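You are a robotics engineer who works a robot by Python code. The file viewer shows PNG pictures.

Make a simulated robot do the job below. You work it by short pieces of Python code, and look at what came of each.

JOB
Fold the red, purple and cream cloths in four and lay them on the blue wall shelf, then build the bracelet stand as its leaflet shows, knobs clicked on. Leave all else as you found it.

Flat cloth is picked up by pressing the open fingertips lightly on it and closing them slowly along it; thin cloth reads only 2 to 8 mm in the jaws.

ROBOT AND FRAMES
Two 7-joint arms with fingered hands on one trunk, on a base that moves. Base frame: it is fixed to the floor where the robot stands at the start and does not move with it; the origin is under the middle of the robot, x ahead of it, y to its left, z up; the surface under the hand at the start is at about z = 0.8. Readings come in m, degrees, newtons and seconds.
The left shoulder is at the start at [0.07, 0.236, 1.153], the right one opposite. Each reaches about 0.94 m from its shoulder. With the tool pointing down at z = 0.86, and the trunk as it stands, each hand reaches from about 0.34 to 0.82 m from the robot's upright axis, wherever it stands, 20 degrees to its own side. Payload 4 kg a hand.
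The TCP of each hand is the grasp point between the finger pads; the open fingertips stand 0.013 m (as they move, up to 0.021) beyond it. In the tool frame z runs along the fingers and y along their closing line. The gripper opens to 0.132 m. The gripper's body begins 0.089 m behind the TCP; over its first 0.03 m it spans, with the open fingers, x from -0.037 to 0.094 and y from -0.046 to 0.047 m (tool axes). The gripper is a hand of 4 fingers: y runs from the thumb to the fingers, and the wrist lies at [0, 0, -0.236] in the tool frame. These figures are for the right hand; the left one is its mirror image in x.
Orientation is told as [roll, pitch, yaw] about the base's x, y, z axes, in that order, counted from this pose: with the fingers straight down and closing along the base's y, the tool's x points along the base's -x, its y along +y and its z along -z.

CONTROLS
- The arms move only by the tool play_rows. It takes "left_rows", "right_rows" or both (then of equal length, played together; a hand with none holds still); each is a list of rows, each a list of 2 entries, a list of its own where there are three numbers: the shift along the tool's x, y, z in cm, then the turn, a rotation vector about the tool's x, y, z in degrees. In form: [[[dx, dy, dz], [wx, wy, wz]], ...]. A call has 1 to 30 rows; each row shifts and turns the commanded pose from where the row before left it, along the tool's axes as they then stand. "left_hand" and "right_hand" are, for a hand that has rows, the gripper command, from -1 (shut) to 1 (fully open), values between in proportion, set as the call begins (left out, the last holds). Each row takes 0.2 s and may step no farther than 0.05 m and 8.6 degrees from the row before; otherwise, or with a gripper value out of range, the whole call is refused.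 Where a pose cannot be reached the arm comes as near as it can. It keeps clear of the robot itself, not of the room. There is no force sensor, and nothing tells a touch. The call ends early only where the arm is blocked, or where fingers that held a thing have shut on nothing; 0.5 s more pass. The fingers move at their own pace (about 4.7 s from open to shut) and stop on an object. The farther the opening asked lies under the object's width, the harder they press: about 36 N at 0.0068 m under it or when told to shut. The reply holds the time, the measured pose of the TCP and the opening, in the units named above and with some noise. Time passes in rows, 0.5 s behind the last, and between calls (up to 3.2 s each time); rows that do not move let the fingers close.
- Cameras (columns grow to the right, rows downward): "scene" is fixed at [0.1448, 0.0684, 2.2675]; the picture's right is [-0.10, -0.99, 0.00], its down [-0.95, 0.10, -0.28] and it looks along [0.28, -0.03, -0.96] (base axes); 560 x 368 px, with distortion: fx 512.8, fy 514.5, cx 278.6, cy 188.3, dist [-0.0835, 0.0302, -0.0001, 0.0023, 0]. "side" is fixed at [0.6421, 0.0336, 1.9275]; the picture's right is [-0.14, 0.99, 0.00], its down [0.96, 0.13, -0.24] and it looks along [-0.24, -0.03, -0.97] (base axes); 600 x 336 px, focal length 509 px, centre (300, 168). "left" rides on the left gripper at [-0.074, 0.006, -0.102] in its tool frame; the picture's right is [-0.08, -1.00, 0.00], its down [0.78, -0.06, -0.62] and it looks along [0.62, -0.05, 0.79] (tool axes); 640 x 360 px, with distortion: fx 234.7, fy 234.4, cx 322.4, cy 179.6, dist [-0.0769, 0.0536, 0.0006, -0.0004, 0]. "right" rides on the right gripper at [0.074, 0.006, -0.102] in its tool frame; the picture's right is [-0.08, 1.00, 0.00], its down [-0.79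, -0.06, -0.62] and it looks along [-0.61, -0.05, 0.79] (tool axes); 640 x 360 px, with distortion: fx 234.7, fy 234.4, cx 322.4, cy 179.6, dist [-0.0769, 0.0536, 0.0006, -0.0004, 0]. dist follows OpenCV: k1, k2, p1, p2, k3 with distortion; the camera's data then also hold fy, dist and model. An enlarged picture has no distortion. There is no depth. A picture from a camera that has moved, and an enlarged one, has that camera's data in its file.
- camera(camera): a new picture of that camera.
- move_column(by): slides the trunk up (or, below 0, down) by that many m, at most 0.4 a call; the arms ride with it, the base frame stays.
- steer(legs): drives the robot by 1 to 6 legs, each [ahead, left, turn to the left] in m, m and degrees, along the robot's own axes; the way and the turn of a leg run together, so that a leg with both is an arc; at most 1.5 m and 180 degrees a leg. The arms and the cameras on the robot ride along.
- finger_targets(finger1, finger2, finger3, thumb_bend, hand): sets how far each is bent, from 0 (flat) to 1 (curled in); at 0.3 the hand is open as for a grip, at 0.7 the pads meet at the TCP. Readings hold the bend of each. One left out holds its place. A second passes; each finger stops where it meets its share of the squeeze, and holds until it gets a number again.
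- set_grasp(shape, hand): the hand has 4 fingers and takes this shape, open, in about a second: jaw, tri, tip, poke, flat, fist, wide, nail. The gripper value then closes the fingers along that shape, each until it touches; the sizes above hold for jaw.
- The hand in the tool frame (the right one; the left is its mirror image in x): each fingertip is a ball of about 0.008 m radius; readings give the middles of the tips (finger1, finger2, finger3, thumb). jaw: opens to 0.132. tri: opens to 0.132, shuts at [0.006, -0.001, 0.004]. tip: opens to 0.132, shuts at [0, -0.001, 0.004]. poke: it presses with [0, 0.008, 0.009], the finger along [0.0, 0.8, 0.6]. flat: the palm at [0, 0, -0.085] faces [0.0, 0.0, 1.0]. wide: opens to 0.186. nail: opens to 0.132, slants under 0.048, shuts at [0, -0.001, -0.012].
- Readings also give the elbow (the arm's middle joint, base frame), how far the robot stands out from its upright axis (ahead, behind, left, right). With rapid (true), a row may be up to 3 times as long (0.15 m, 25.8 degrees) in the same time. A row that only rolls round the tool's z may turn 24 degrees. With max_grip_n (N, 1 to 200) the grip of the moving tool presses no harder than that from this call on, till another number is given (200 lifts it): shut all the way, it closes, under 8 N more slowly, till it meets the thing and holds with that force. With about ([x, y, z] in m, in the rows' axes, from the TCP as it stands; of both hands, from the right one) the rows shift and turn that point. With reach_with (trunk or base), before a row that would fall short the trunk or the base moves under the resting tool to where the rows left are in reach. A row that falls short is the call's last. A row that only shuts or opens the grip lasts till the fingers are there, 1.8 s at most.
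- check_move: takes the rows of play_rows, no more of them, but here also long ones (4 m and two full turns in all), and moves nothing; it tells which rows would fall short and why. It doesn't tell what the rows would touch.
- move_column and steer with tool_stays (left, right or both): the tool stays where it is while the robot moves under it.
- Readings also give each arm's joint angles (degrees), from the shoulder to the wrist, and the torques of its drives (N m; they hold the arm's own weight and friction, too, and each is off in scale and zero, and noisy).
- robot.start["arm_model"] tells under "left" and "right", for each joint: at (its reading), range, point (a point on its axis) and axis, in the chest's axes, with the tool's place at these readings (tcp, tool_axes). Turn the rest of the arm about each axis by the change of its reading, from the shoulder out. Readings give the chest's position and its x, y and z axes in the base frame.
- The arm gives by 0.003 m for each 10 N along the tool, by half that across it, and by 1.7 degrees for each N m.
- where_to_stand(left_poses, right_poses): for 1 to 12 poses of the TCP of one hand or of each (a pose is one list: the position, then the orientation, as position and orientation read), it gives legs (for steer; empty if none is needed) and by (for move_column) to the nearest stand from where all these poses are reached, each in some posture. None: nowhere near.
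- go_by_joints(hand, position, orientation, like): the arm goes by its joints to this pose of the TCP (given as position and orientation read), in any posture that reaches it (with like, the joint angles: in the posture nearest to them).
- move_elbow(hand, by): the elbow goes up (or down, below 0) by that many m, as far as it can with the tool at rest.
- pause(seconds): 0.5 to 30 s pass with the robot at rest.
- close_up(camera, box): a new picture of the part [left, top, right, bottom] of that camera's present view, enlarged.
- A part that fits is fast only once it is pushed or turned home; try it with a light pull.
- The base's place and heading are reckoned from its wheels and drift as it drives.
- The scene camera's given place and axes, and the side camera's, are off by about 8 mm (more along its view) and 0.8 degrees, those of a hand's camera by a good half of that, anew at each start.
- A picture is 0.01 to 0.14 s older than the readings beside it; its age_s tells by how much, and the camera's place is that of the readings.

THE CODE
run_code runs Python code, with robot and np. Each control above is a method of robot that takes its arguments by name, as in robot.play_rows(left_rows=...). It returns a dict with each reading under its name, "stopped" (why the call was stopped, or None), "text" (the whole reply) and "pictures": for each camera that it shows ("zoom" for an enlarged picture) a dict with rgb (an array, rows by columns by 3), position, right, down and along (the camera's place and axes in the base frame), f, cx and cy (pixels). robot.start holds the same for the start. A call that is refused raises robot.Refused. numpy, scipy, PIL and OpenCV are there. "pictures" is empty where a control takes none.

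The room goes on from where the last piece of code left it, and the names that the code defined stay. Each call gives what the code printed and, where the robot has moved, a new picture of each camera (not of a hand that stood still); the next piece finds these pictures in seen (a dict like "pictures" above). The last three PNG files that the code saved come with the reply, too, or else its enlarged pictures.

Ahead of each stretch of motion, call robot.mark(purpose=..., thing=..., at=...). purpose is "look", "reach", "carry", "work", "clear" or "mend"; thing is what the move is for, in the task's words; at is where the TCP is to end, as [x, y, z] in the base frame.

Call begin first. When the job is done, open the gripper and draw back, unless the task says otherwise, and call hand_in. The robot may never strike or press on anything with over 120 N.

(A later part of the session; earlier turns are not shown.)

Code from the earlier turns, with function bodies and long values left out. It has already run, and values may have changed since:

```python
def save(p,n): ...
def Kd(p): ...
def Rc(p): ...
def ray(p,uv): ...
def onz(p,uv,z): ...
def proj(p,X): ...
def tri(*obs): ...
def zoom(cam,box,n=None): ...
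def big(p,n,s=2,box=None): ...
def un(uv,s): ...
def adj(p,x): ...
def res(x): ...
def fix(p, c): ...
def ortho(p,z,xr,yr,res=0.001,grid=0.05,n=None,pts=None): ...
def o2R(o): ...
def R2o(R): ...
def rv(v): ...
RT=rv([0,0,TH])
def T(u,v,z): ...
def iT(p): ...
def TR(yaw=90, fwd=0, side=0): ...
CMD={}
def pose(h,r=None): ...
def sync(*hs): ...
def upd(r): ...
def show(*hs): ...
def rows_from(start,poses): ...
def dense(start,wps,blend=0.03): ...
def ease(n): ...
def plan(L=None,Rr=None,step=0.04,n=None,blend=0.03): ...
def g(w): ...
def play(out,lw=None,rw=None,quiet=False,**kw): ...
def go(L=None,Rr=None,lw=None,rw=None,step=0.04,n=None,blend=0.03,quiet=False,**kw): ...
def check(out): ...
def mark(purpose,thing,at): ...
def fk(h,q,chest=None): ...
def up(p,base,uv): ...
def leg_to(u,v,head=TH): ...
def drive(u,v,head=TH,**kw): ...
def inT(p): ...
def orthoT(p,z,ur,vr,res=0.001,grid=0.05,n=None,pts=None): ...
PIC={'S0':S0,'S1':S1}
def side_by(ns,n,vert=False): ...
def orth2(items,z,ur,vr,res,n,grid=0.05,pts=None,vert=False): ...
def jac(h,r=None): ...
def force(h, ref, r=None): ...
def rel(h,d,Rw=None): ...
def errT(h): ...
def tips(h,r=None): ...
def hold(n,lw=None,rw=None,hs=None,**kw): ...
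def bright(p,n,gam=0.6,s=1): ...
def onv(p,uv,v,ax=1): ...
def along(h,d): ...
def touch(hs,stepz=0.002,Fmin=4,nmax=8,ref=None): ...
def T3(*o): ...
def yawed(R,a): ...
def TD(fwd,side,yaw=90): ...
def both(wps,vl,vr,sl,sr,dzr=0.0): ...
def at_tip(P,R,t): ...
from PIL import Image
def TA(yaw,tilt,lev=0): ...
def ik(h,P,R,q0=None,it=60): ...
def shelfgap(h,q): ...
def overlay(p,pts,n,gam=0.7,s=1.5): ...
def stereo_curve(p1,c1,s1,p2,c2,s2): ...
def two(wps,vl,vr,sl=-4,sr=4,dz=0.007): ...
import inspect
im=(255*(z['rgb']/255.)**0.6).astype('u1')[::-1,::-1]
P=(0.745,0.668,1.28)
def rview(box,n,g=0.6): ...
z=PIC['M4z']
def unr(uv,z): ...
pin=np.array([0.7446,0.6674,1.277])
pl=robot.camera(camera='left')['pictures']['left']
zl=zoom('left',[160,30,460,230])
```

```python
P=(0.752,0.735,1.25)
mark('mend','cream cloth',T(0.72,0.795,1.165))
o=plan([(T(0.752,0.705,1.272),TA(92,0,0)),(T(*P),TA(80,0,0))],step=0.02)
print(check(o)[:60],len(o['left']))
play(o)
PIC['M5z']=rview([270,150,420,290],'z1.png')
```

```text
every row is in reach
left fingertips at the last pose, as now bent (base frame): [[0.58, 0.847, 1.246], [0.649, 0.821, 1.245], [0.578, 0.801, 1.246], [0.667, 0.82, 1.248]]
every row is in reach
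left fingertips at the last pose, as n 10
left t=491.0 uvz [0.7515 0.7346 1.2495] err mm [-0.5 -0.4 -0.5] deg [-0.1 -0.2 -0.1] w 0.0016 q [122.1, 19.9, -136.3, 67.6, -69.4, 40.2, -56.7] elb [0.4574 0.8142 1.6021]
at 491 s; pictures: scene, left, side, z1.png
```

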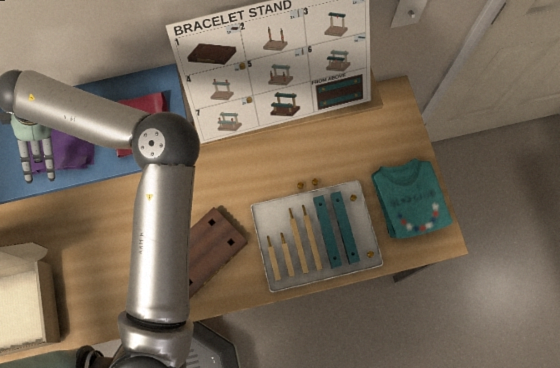

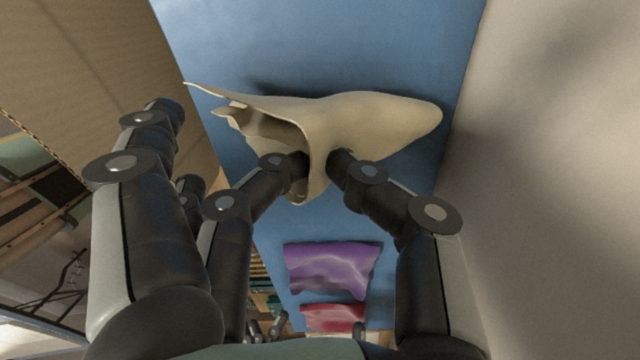

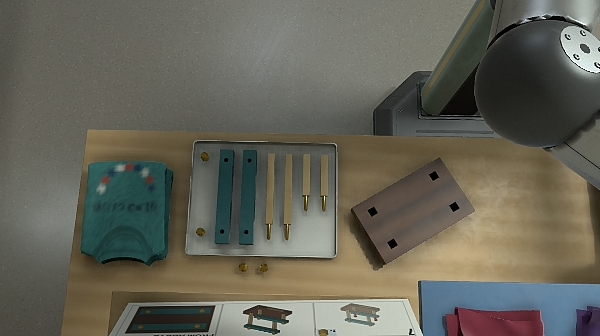

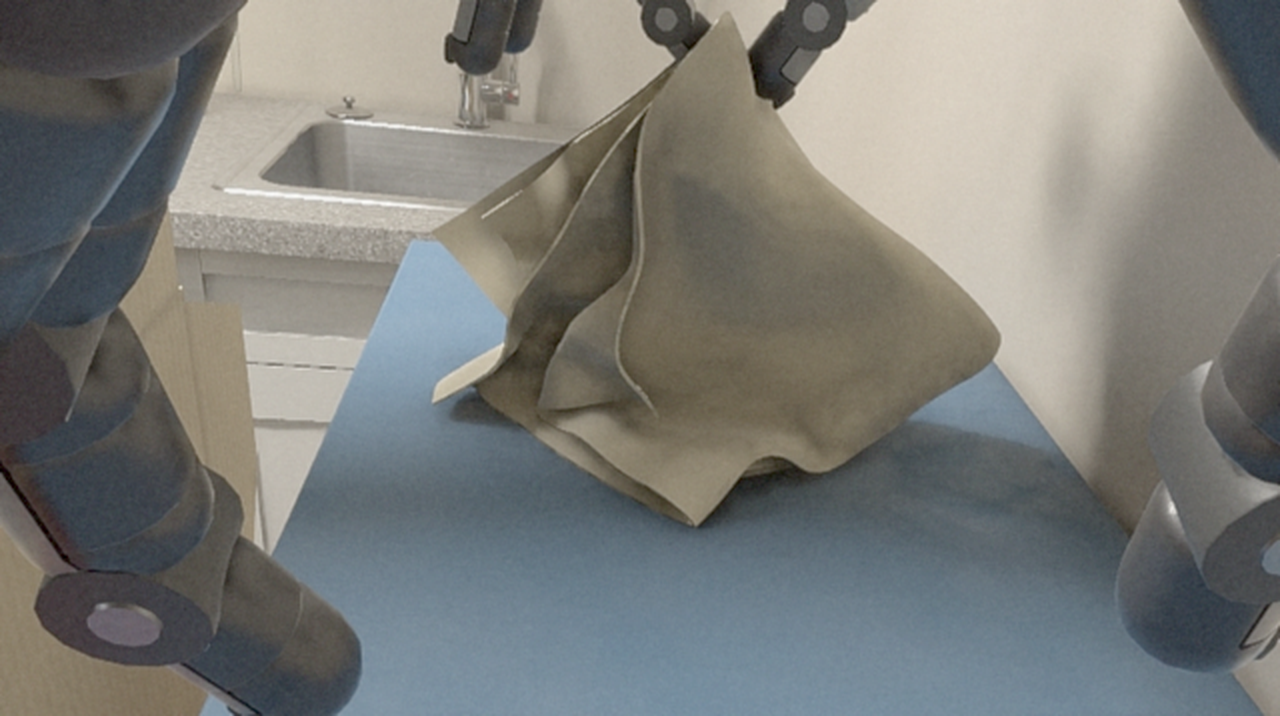

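```python
z=PIC['M5z']
pl=robot.camera(camera='left')['pictures']['left'];PIC['M5l']=pl
print('B',np.round(iT(onz(z,unr((697,526),z),1.134)),3))
def TT(*o):
    return T3(*o)
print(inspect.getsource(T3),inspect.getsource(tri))
print('A1',T3((z,unr((428,233),z)),(pl,(184,83))))
print('C',T3((z,unr((1000,340),z)),(pl,(442,115))))
print('A3',T3((z,unr((433,402),z)),(pl,(211,111))))
pin=np.array([0.7515,0.7346,1.247])
for nm,uv in [('A4',(660,418)),('A4root',(540,408))]:
    o,v=ray(z,unr(uv,z)); print(nm)
    for vv in (0.61,0.63,0.65,0.67,0.69,0.71):
        oo,dd=iT(o),iT(v); X=oo+dd*(vv-oo[1])/dd[1]
        print('   ',np.round(X,3),'d=%.3f'%np.linalg.norm(X-pin),end='')
    print()
zl=zoom('left',[160,50,460,230]); bright(zl,'z1.png',0.6,2)
```

```text
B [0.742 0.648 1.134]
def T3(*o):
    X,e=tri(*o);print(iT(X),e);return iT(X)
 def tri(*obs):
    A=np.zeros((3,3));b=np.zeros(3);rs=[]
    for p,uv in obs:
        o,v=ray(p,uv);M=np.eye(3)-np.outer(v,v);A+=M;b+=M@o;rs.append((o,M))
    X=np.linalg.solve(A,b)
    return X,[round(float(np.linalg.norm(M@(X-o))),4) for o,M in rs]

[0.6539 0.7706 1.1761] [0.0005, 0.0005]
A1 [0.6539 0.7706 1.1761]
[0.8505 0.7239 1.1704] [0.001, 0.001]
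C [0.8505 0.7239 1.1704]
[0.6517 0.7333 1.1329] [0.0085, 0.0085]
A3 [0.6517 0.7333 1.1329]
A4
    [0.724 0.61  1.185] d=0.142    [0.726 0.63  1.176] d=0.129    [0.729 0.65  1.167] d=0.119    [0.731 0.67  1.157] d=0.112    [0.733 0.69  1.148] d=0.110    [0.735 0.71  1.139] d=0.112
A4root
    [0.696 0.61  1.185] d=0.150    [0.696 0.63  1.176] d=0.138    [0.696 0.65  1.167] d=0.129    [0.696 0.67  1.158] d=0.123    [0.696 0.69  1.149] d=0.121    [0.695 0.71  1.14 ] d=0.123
at 492 s; pictures: z1.png
```

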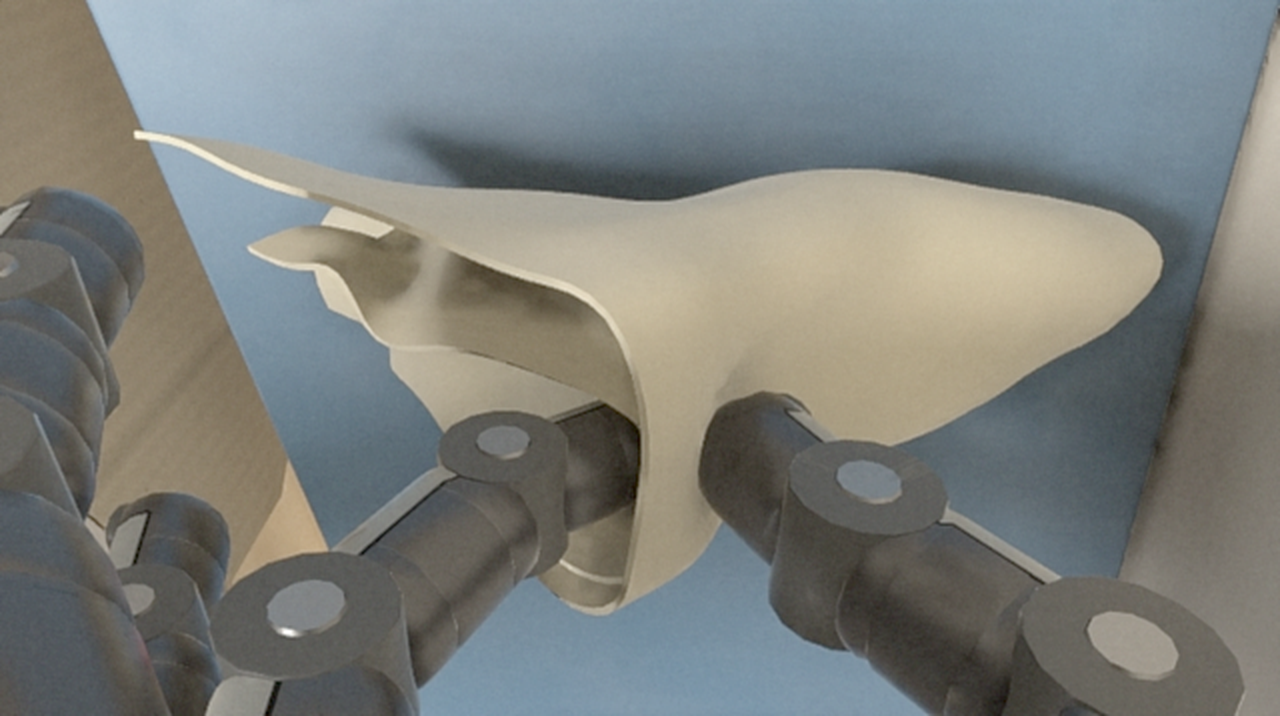

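```python
P=(0.722,0.555,1.205)
mark('mend','cream cloth',T(0.727,0.65,1.17))
o=plan(None,[(T(*P),TR(90,8,33))],step=0.03)
c=check(o)
if c.startswith('every'):
    play(o,rw=0.06)
    PIC['M6']=robot.camera(camera='right')['pictures']['right']
    PIC['M6z']=rview([230,90,440,290],'z1.png')
```

```text
every row is in reach
right fingertips at the last pose, as now bent (base frame): [[0.549, 0.607, 1.19], [0.598, 0.638, 1.194], [0.545, 0.646, 1.215], [0.704, 0.642, 1.208]]
right t=493.2 uvz [0.723  0.5546 1.2056] err mm [ 1.  -0.4  0.6] deg [-0.1 -0.1 -0.1] w 0.0591 q [101.6, 18.4, -104.2, 82.5, -46.3, 16.7, -15.5] elb [0.4907 0.1644 1.5041]
at 494 s; pictures: scene, right, side, z1.png
```

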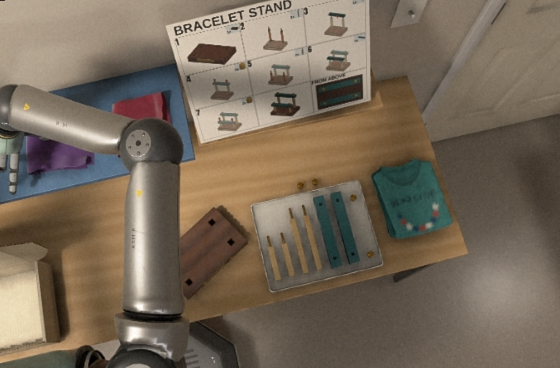

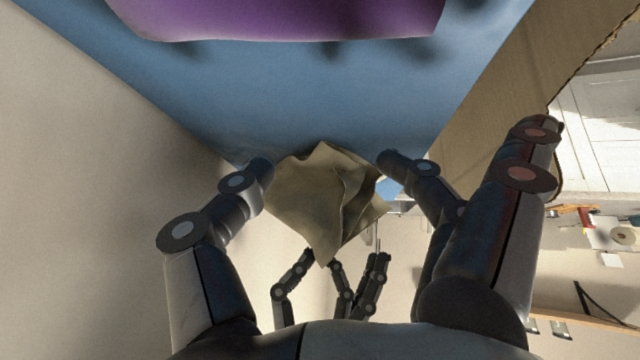

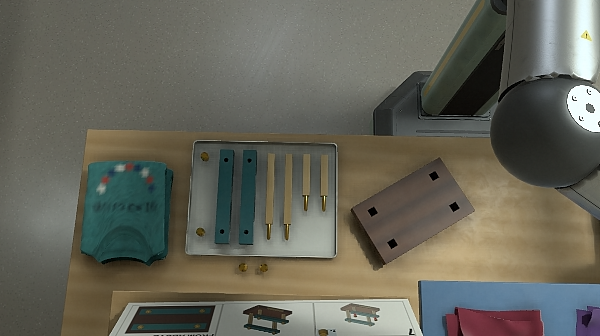

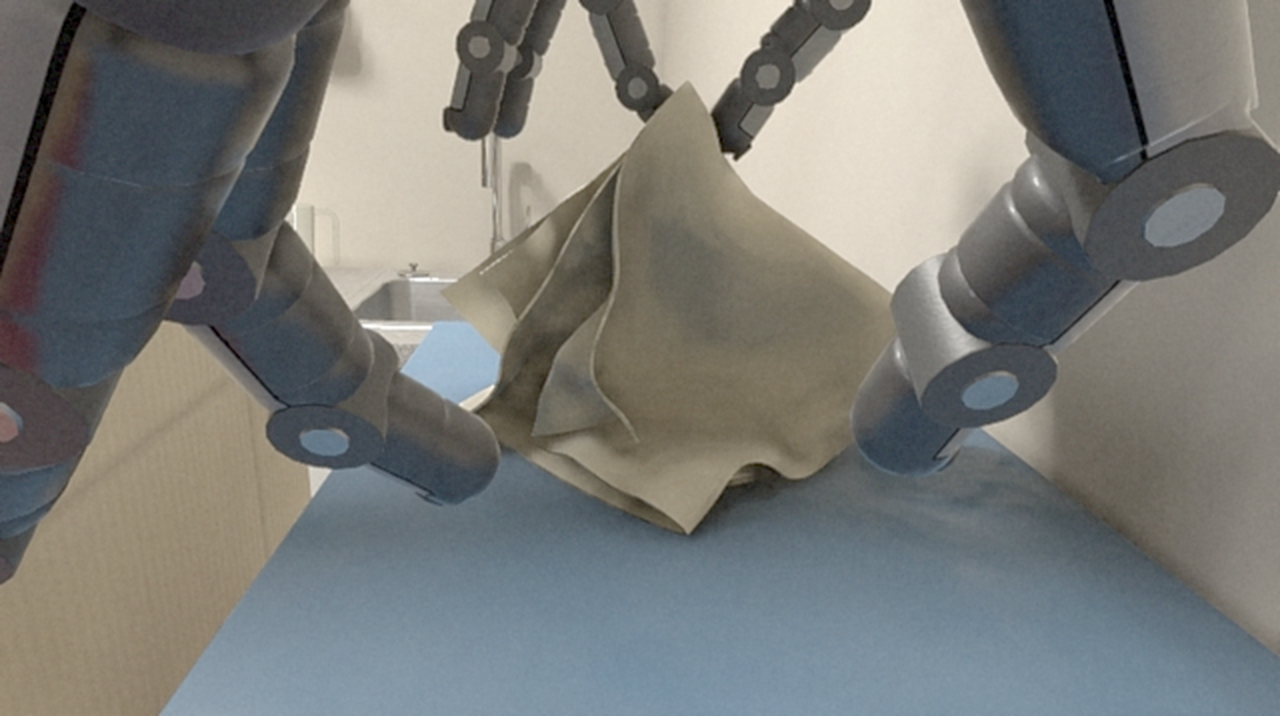

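```python
z1=PIC['M5z'];z2=PIC['M6z']
for nm,a,b in [('A4',(660,418),(638,442)),('root',(540,408),(532,436)),('B',(697,526),(688,534)),('top',(727,12),(688,81)),('A1',(428,233),(438,290)),('bump',(770,457),(755,463))]:
    print(nm,end=' ');T3((z1,unr(a,z1)),(z2,unr(b,z2)))
PIC['M6zz']=rview([310,140,385,210],'z1.png',0.5)
print(tips('right'))
```

```text
A4 [0.7348 0.7205 1.1345] [0.0012, 0.0012]
root [0.6954 0.6969 1.1458] [0.0, 0.0]
B [0.7397 0.6341 1.1423] [0.0007, 0.0007]
top [0.7448 0.7324 1.262 ] [0.0003, 0.0003]
A1 [0.6569 0.7547 1.1811] [0.001, 0.001]
bump [0.7617 0.6544 1.1549] [0.0005, 0.0005]
[[0.6218 0.5383 1.1893]
 [0.6854 0.5607 1.1971]
 [0.6198 0.5755 1.2155]
 [0.7622 0.5534 1.2075]]
at 494 s; pictures: z1.png
```

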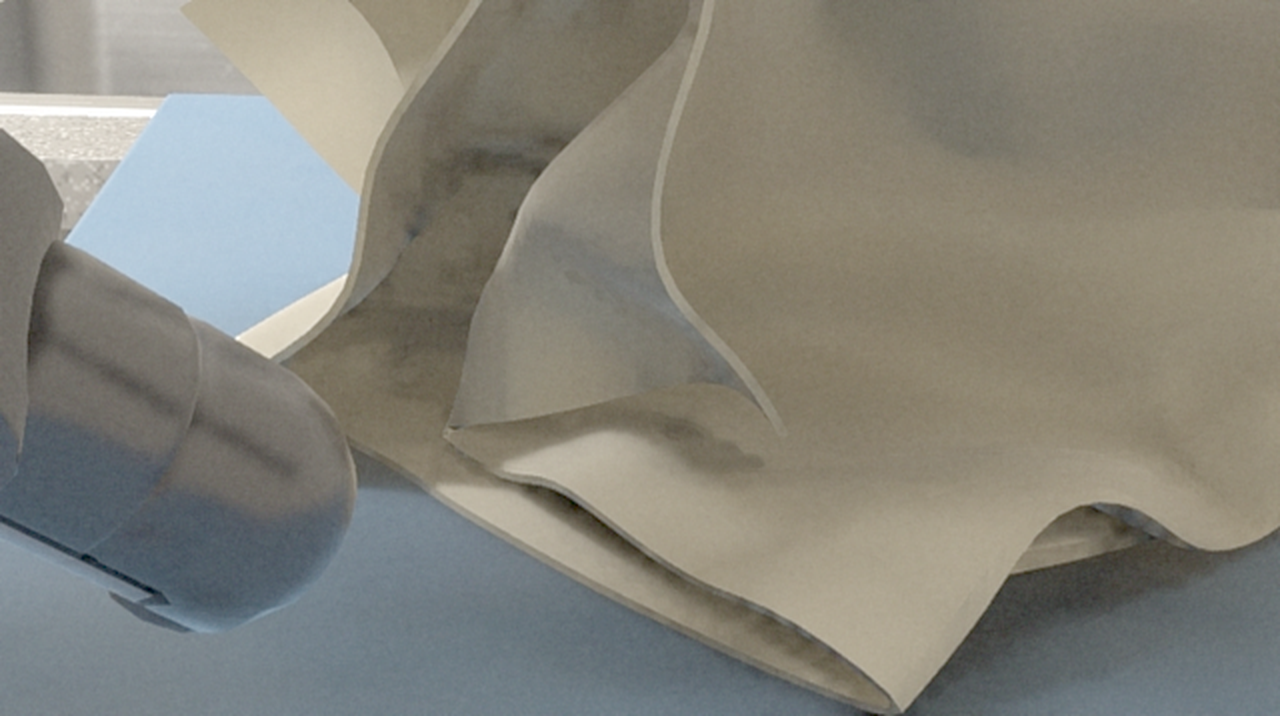

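```python
P=(0.718,0.63,1.205)
o=plan(None,[(T(*P),TR(90,8,30))],step=0.03)
c=check(o)
if c.startswith('every'):
    play(o,rw=0.045)
    PIC['M7']=robot.camera(camera='right')['pictures']['right']
    PIC['M7z']=rview([270,95,400,200],'z1.png',0.5)
```

```text
every row is in reach
right fingertips at the last pose, as now bent (base frame): [[0.538, 0.682, 1.19], [0.599, 0.712, 1.196], [0.531, 0.72, 1.215], [0.676, 0.715, 1.207]]
right t=495.5 uvz [0.7192 0.6289 1.2047] err mm [ 1.2 -1.1 -0.3] deg [-0.1 -0.  -0. ] w 0.044 q [101.7, 5.6, -103.7, 73.1, -49.3, 16.2, -12.4] elb [0.5012 0.2417 1.507 ]
at 496 s; pictures: scene, right, side, z1.png
```

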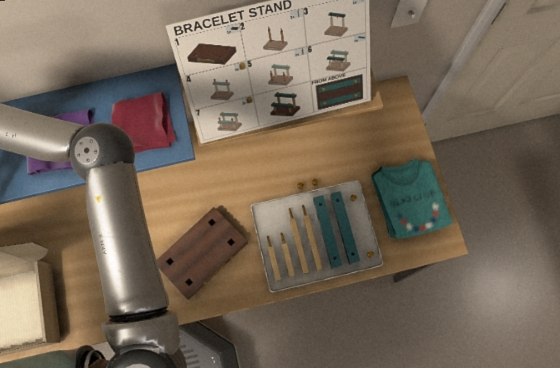

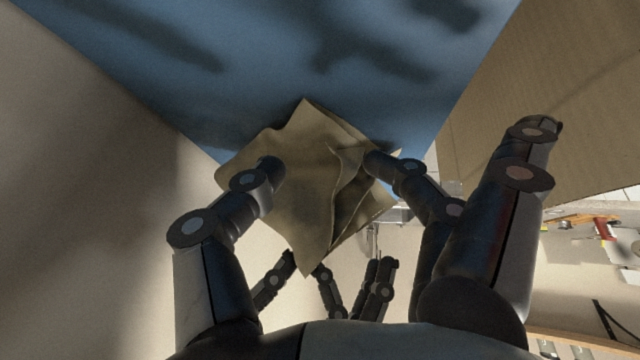

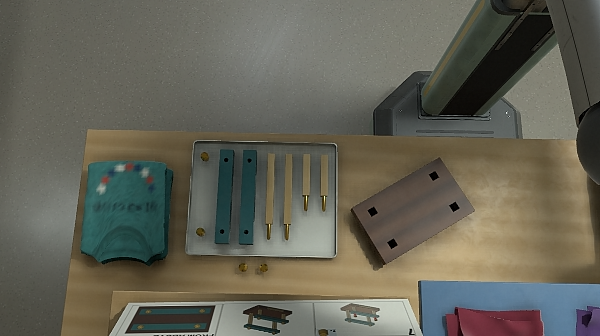

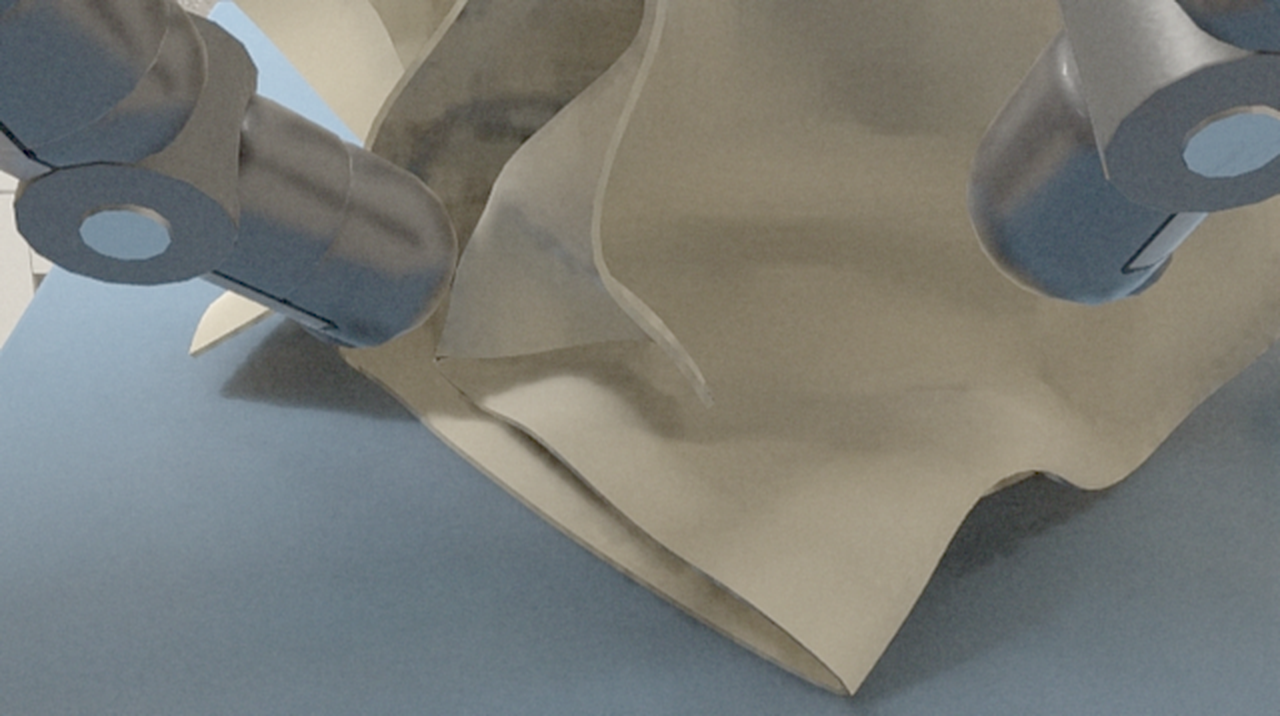

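```python
z2=PIC['M6zz'];z3=PIC['M7z']
for nm,a,b in [('A4',(783,435),(711,406)),('root',(449,430),(438,358)),('B',(901,711),(851,693)),('bend',(660,260),(598,255)),('back',(530,190),(505,170)),('junction',(690,30),(640,35))]:
    print(nm,end=' ');T3((z2,unr(a,z2)),(z3,unr(b,z3)))
def flip(c): return [(1279-x,715-y) for x,y in c]
stereo_curve(z2,flip([(700,20),(672,120),(657,220),(680,300),(740,370)]),2,z3,flip([(660,0),(640,70),(610,160),(597,230),(610,285),(660,340),(711,406)]),2)
print('A3',T3((PIC['M5z'],unr((433,402),PIC['M5z'])),(z3,unr((191,353),z3))))
```

```text
A4 [0.7312 0.6892 1.1485] [0.0016, 0.0016]
root [0.6942 0.7251 1.1346] [0.0001, 0.0001]
B [0.7421 0.6523 1.1336] [0.0001, 0.0001]
bend [0.7162 0.693  1.1679] [0.002, 0.002]
back [0.7033 0.7162 1.1692] [0.0004, 0.0004]
junction [0.7212 0.7185 1.1888] [0.0008, 0.0008]
(579, 695) [0.724 0.733 1.187] [0.0, 0.0]
(607, 595) [0.721 0.733 1.174] [0.0, 0.0]
(622, 495) [0.722 0.765 1.151] [0.0, 0.0]
(599, 415) [0.718 0.658 1.175] [0.0, 0.0]
(539, 345) [ 1.198  5.476 -0.601] [0.0002, 0.0002]
[0.6584 0.7309 1.1309] [0.0014, 0.0014]
A3 [0.6584 0.7309 1.1309]
at 496 s; pictures: none, as the robot has not moved
```

```python
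P=(0.714,0.697,1.167);Rg=TR(103,6,28)
mark('mend','cream cloth',T(*P))
o=plan(None,[(T(0.716,0.675,1.195),Rg),(T(*P),Rg)],step=0.02)
c=check(o)
if c.startswith('every'):
    play(o,rw=0.036)
    PIC['M8']=robot.camera(camera='right')['pictures']['right']
    PIC['M8z']=rview([250,95,410,215],'z1.png',0.5)
    print(tips('right'))
```

```text
every row is in reach
right fingertips at the last pose, as now bent (base frame): [[0.537, 0.727, 1.146], [0.597, 0.772, 1.156], [0.521, 0.765, 1.166], [0.655, 0.788, 1.169]]
right t=498.5 uvz [0.7147 0.6962 1.1666] err mm [ 0.7 -0.8 -0.4] deg [-0.3  0.1 -0.3] w 0.0354 q [99.7, -8.5, -109.4, 58.3, -46.8, 21.4, -23.7] elb [0.4945 0.3263 1.4909]
[[0.6198 0.657  1.147 ]
 [0.6909 0.6952 1.1572]
 [0.6138 0.6979 1.1653]
 [0.7419 0.7013 1.17  ]]
at 499 s; pictures: scene, right, side, z1.png
```

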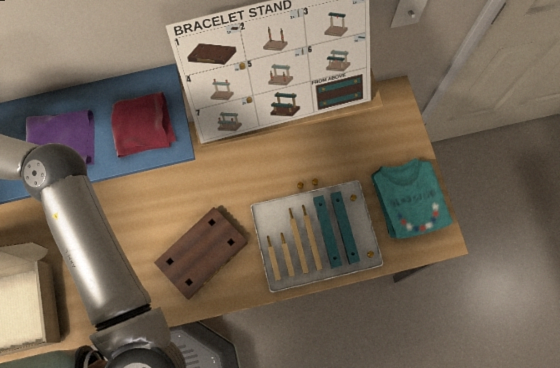

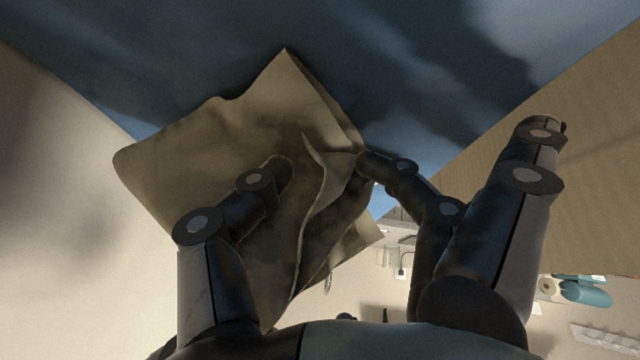

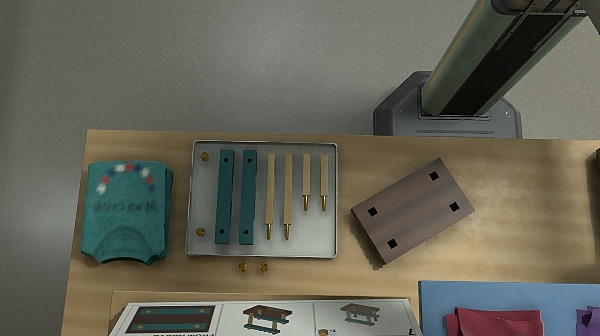

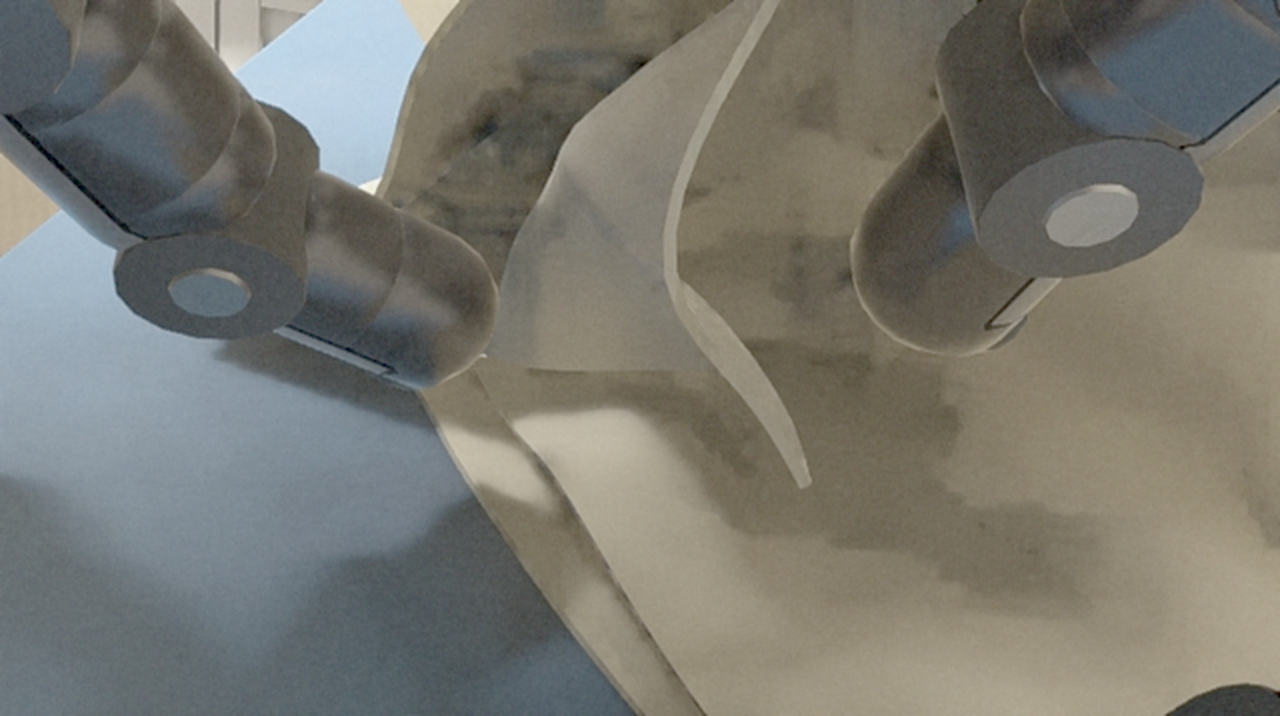

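```python
z4=PIC['M8z']
for nm,a,b in [('A4',(711,406),(806,487)),('root',(438,358),(484,356)),('bend',(612,282),(682,283)),('back',(500,185),(562,160))]:
    print(nm,end=' ');T3((z3,unr(a,z3)),(z4,unr(b,z4)))
stereo_curve(z4,flip([(770,0),(715,100),(680,185),(670,250),(745,380)]),2,z3,flip([(660,0),(640,70),(610,160),(597,230),(610,285),(660,340),(711,406)]),2)
for t in tips('right')[[1,3]]:
    a=proj(z4,T(*t)); print((np.array([639,357])-a)*2)
p,R=CMD['right']
for ang in (-8,8):
    R2=R@rv([ang,0,0]); print(ang,[np.round(iT(p+R2@np.array(o)),3) for o in ([0.023,0.079,0.002],[0,0.008,0.004],[0,-0.01,0.004])])
```

```text
A4 [0.7296 0.6915 1.1471] [0.0005, 0.0005]
root [0.6943 0.7131 1.1416] [0.0002, 0.0002]
bend [0.7144 0.6754 1.1738] [0.0008, 0.0008]
back [0.7019 0.6956 1.175 ] [0.0007, 0.0007]
(509, 715) [0.717 0.685 1.195] [0.0, 0.0]
(564, 615) [0.714 0.679 1.188] [0.0001, 0.0001]
(599, 530) [0.713 0.675 1.183] [0.0, 0.0]
(609, 465) [0.713 0.675 1.178] [0.0, 0.0]
(534, 335) [0.721 0.69  1.159] [0.0001, 0.0001]
[424.1611 305.6507]
[986.0809 252.2287]
-8 [array([0.642, 0.661, 1.15 ]), array([0.706, 0.697, 1.163]), array([0.724, 0.701, 1.164])]
8 [array([0.645, 0.671, 1.13 ]), array([0.707, 0.698, 1.161]), array([0.724, 0.7  , 1.167])]
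at 499 s; pictures: none, as the robot has not moved
```

```python
R2=R@rv([-9,0,0])
go(None,[(T(0.713,0.692,1.166),R2)],n=3,rw=0,quiet=True)
hold(5,hs=['right'])
PIC['M9z']=rview([220,60,430,260],'z1.png',0.5)
print(tips('right'))
```

```text
right t=501.2 uvz [0.7144 0.6914 1.1655] err mm [ 1.4 -0.6 -0.5] deg [-0.2 -0.2  0.1] w 0.0 q [99.6, -16.3, -116.0, 41.7, -50.0, 40.3, -29.9] elb [0.4827 0.3699 1.484 ]
[[0.6334 0.6507 1.1516]
 [0.7082 0.6932 1.1582]
 [0.6222 0.6908 1.1716]
 [0.7246 0.6954 1.1623]]
at 501 s; pictures: scene, right, side, z1.png
```

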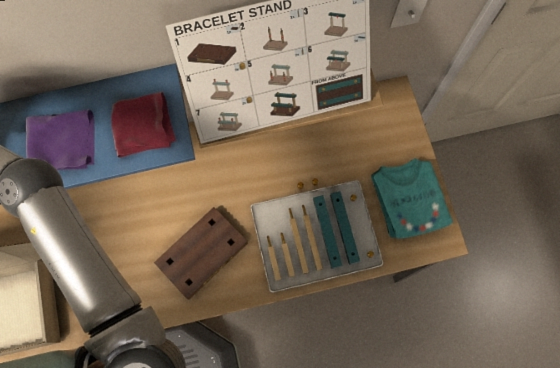

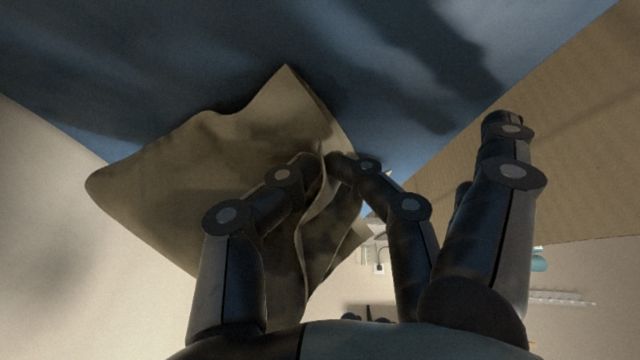

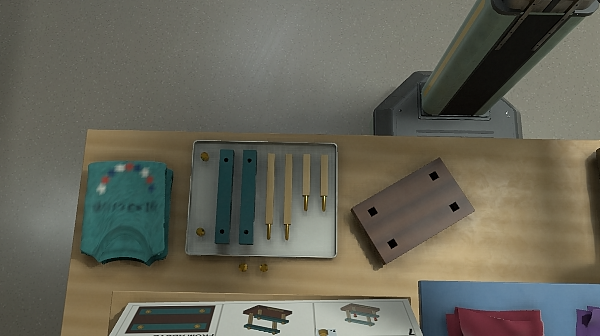

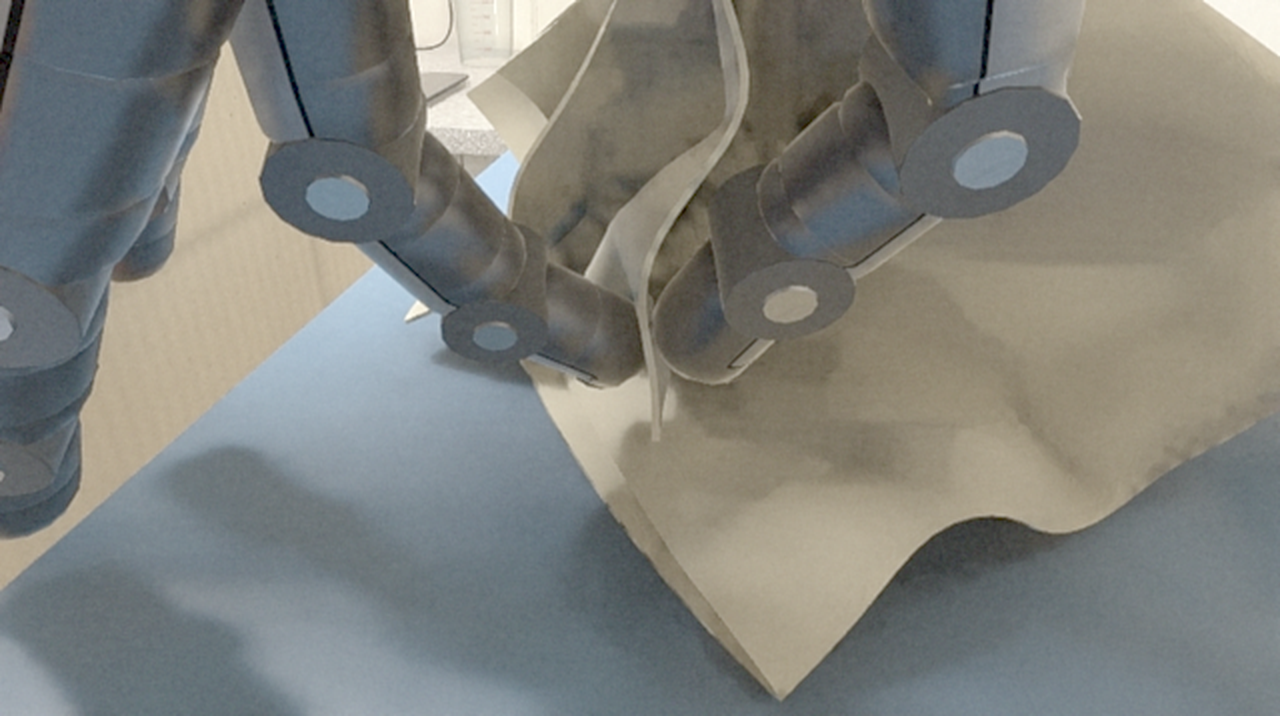

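```python
def Rz(a,R): return RT@rv([0,0,a])@RT.T@R
Rr1=Rz(14,CMD['right'][1])
L=[(T(0.752,0.785,1.222),TA(75,0,2))];Rr=[(T(0.695,0.70,1.176),Rz(7,CMD['right'][1])),(T(0.678,0.718,1.176),Rr1)]
mark('mend','cream cloth',T(0.74,0.835,1.165))
o=plan(L,Rr,step=0.015)
c=check(o);print(len(o['left']))
if c.startswith('every'):
    play(o)
    PIC['M10']=robot.camera(camera='right')['pictures']['right']
    PIC['M10z']=rview([200,60,440,260],'z1.png',0.5)
    zl=zoom('left',[150,30,470,250]); bright(zl,'z2.png',0.6,2);PIC['M10l']=zl
    print(tips('right'))
```

```text
every row is in reach
left fingertips at the last pose, as now bent (base frame): [[0.577, 0.904, 1.22], [0.644, 0.871, 1.217], [0.57, 0.858, 1.22], [0.661, 0.869, 1.22]]
right fingertips at the last pose, as now bent (base frame): [[0.525, 0.727, 1.162], [0.58, 0.794, 1.169], [0.501, 0.761, 1.182], [0.595, 0.802, 1.173]]
8
left t=503.9 uvz [0.7517 0.7848 1.2217] err mm [-0.3 -0.2 -0.3] deg [-0.3  0.   0.1] w 0.0016 q [118.5, 22.1, -138.6, 63.0, -70.6, 40.5, -68.7] elb [0.4632 0.8277 1.5799]
right t=503.9 uvz [0.6783 0.7178 1.1758] err mm [ 0.3 -0.2 -0.2] deg [-0.2  0.  -0. ] w 0.0 q [101.7, -21.8, -121.4, 38.7, -47.6, 51.0, -36.9] elb [0.468  0.3989 1.4912]
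[[0.6178 0.6665 1.1576]
 [0.6719 0.718  1.1686]
 [0.5914 0.6987 1.1797]
 [0.6873 0.7241 1.1726]]
at 504 s; pictures: scene, right, left, side, z1.png, z2.png
```

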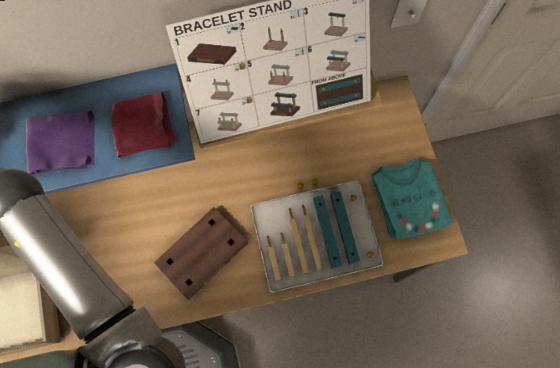

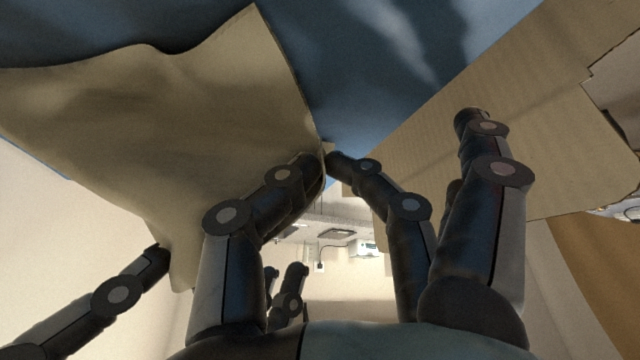

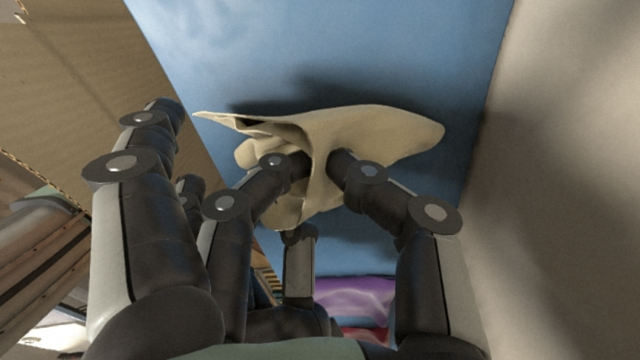

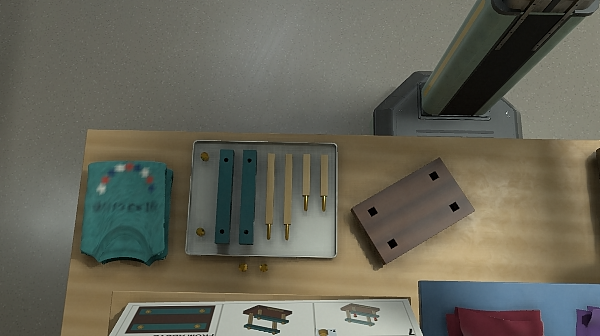

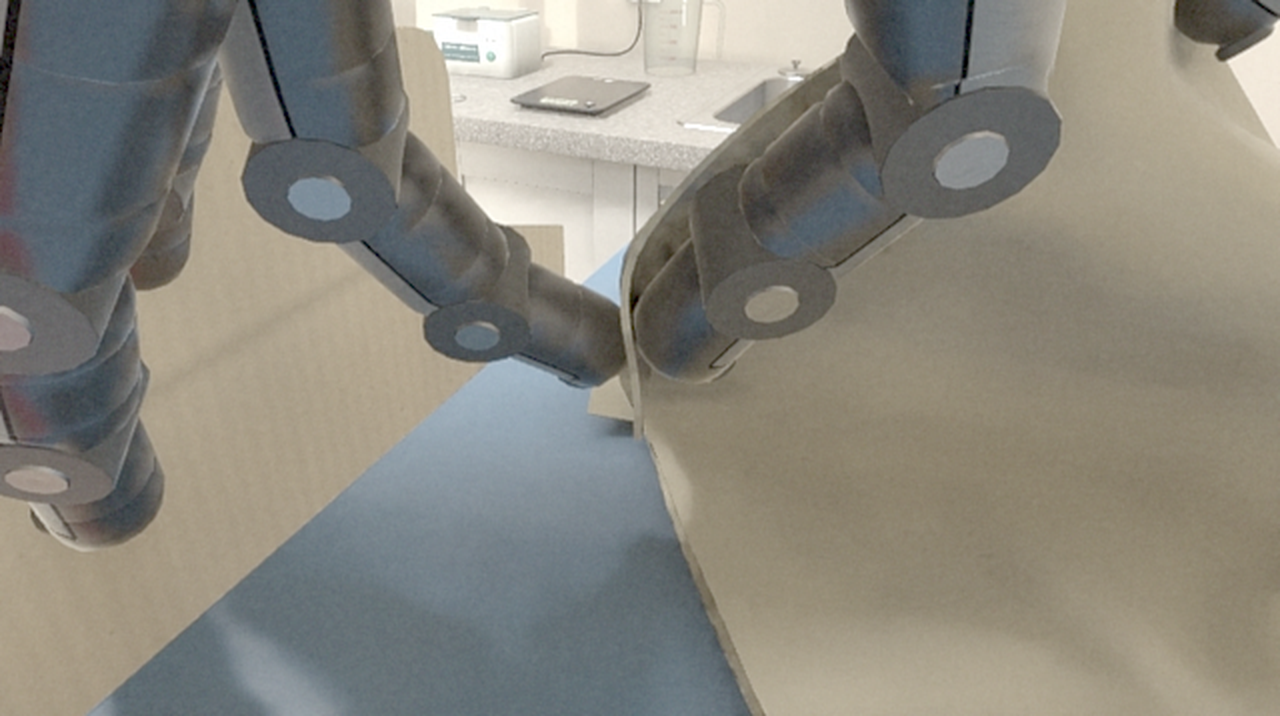

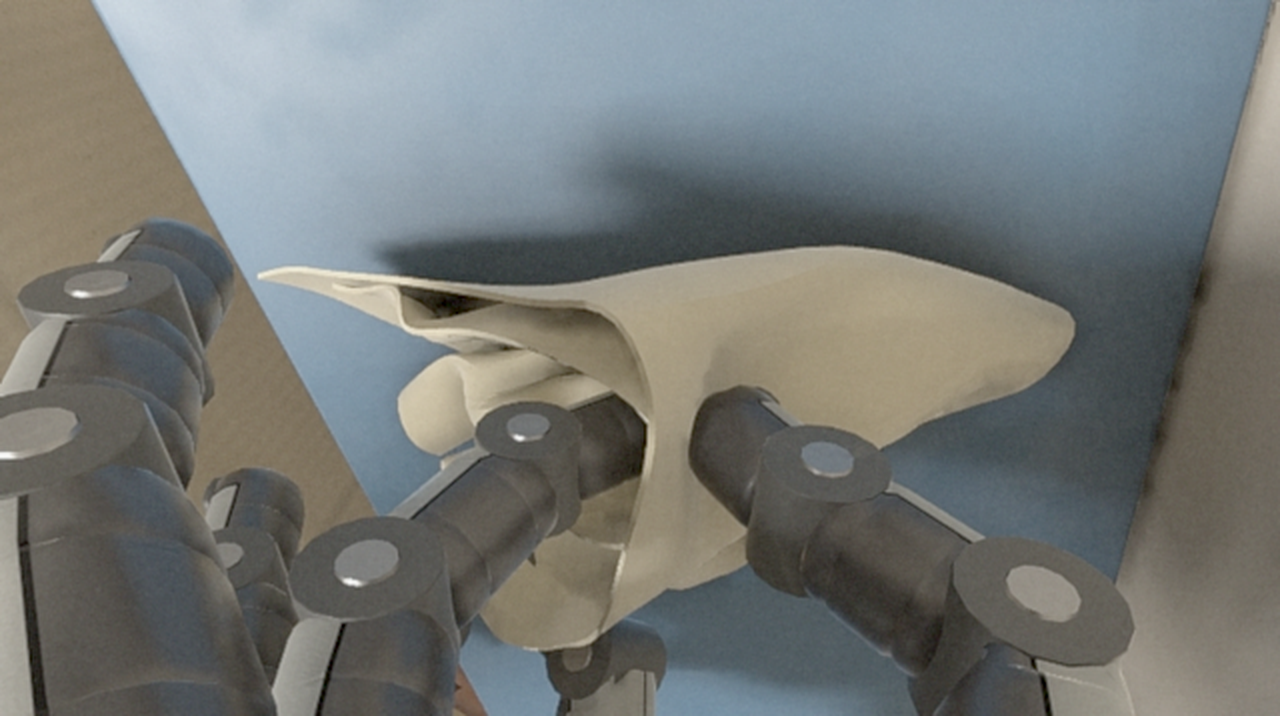

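```python
zl=PIC['M10l'];zr=PIC['M10z'];pr=PIC['M10']
for nm,uv,zs in [('A1',(260,276),(1.135,1.15,1.165)),('A2',(333,287),(1.135,1.15)),('A3?',(400,405),(1.132,)),('C',(1073,325),(1.135,1.15))]:
    print(nm,[np.round(iT(onz(zl,un(uv,2),z)),3) for z in zs])
print('A3',np.round(iT(onz(zr,unr((589,414),zr),1.133)),3),'B',np.round(iT(onz(pr,(254,3),1.133)),3))
for uv in [(95,2),(380,505),(1270,5),(1118,575)]: print(np.round(iT(onz(zl,un(uv,2),1.128)),3))
L=[(T(0.752,0.82,1.195),TA(70,0,4)),(T(0.75,0.838,1.17),TA(66,0,6))];Rr=[(T(0.672,0.742,1.17),Rz(4,CMD['right'][1]))]
o=plan(L,Rr,step=0.015)
c=check(o);print(len(o['left']))
```

```text
A1 [array([0.636, 0.802, 1.135]), array([0.647, 0.806, 1.15 ]), array([0.657, 0.81 , 1.165])]
A2 [array([0.655, 0.795, 1.135]), array([0.664, 0.8  , 1.15 ])]
A3? [array([0.656, 0.755, 1.132])]
C [array([0.85 , 0.752, 1.135]), array([0.844, 0.76 , 1.15 ])]
A3 [0.657 0.746 1.133] B [0.727 0.672 1.133]
[0.628 0.865 1.128]
[0.63  0.716 1.128]
[0.884 0.819 1.128]
[0.882 0.645 1.128]
right hand would fall short: row 5, 6 (row 5: joint 2 at its end (1 is at the shoulder); short by 0.006 m and 1.0 degrees; no clear posture reaches the last pose from here; it does with the base 0.1 m ahead and 0.0 to the left; it does with the tool turned by [9.0, -10.0, -7.0] degrees about the base axes; with reach_with the robot looks for a place from which the rows are in reach)
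left fingertips at the last pose, as now bent (base frame): [[0.575, 0.967, 1.174], [0.635, 0.924, 1.166], [0.561, 0.923, 1.174], [0.652, 0.919, 1.167]]
right fingertips at the last pose, as now bent (base frame): [[0.528, 0.755, 1.152], [0.571, 0.816, 1.163], [0.497, 0.782, 1.174], [0.586, 0.826, 1.167]]
7
at 504 s; pictures: scene, side
```

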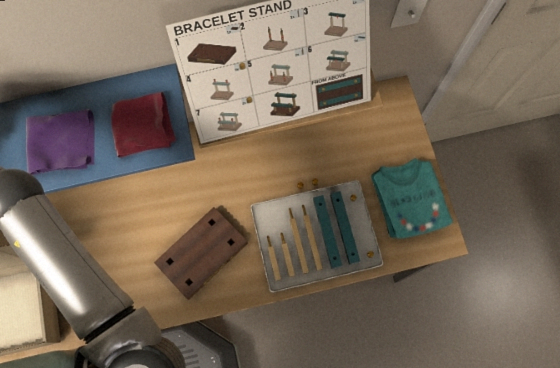

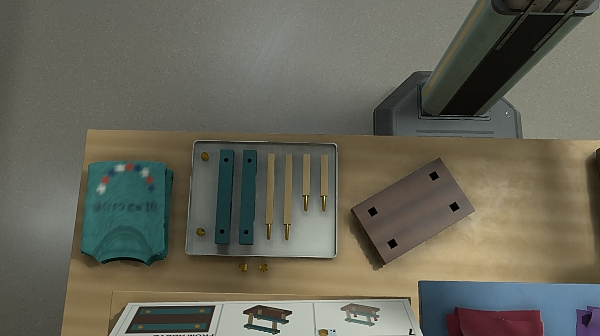

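```python
zl=zoom('left',[185,100,310,190]); bright(zl,'z2.png',0.7,2);PIC['M10lz']=zl
PIC['M10zz']=rview([290,110,380,190],'z1.png',0.5)
print(robot.start['arm_model']['right'])
```

```text
{'at': [136.69, 45.87, -130.1, 113.61, -74.1, 26.16, 60.32], 'range': [[-66.0, 170.0], [-23.0, 147.0], [-147.0, 147.0], [2.0, 144.0], [-84.0, 84.0], [-115.0, 115.0], [-172.0, 172.0]], 'point': [[0.0661, -0.1615, 0.0006], [0.0661, -0.2347, 0.0007], [0.1157, -0.3095, 0.0537], [0.2579, -0.4672, 0.1761], [0.4459, -0.264, 0.1229], [0.4768, -0.2812, 0.0529], [0.4774, -0.2813, -0.0021]], 'axis': [[0.0, -1.0, 0.0007], [0.73, -0.0005, -0.6835], [0.4759, -0.7175, 0.5087], [-0.2423, 0.4491, 0.86], [0.7746, -0.4442, 0.4502], [0.4954, 0.8686, 0.0046], [0.0114, -0.0012, -0.9999]], 'slides': [False, False, False, False, False, False, False], 'tcp': [0.4795, -0.2815, -0.1835], 'tool_axes': [[-0.9999, 0.0003, -0.0114], [0.0004, 1.0, -0.0012], [0.0114, -0.0012, -0.9999]]}
at 504 s; pictures: z2.png, z1.png
```

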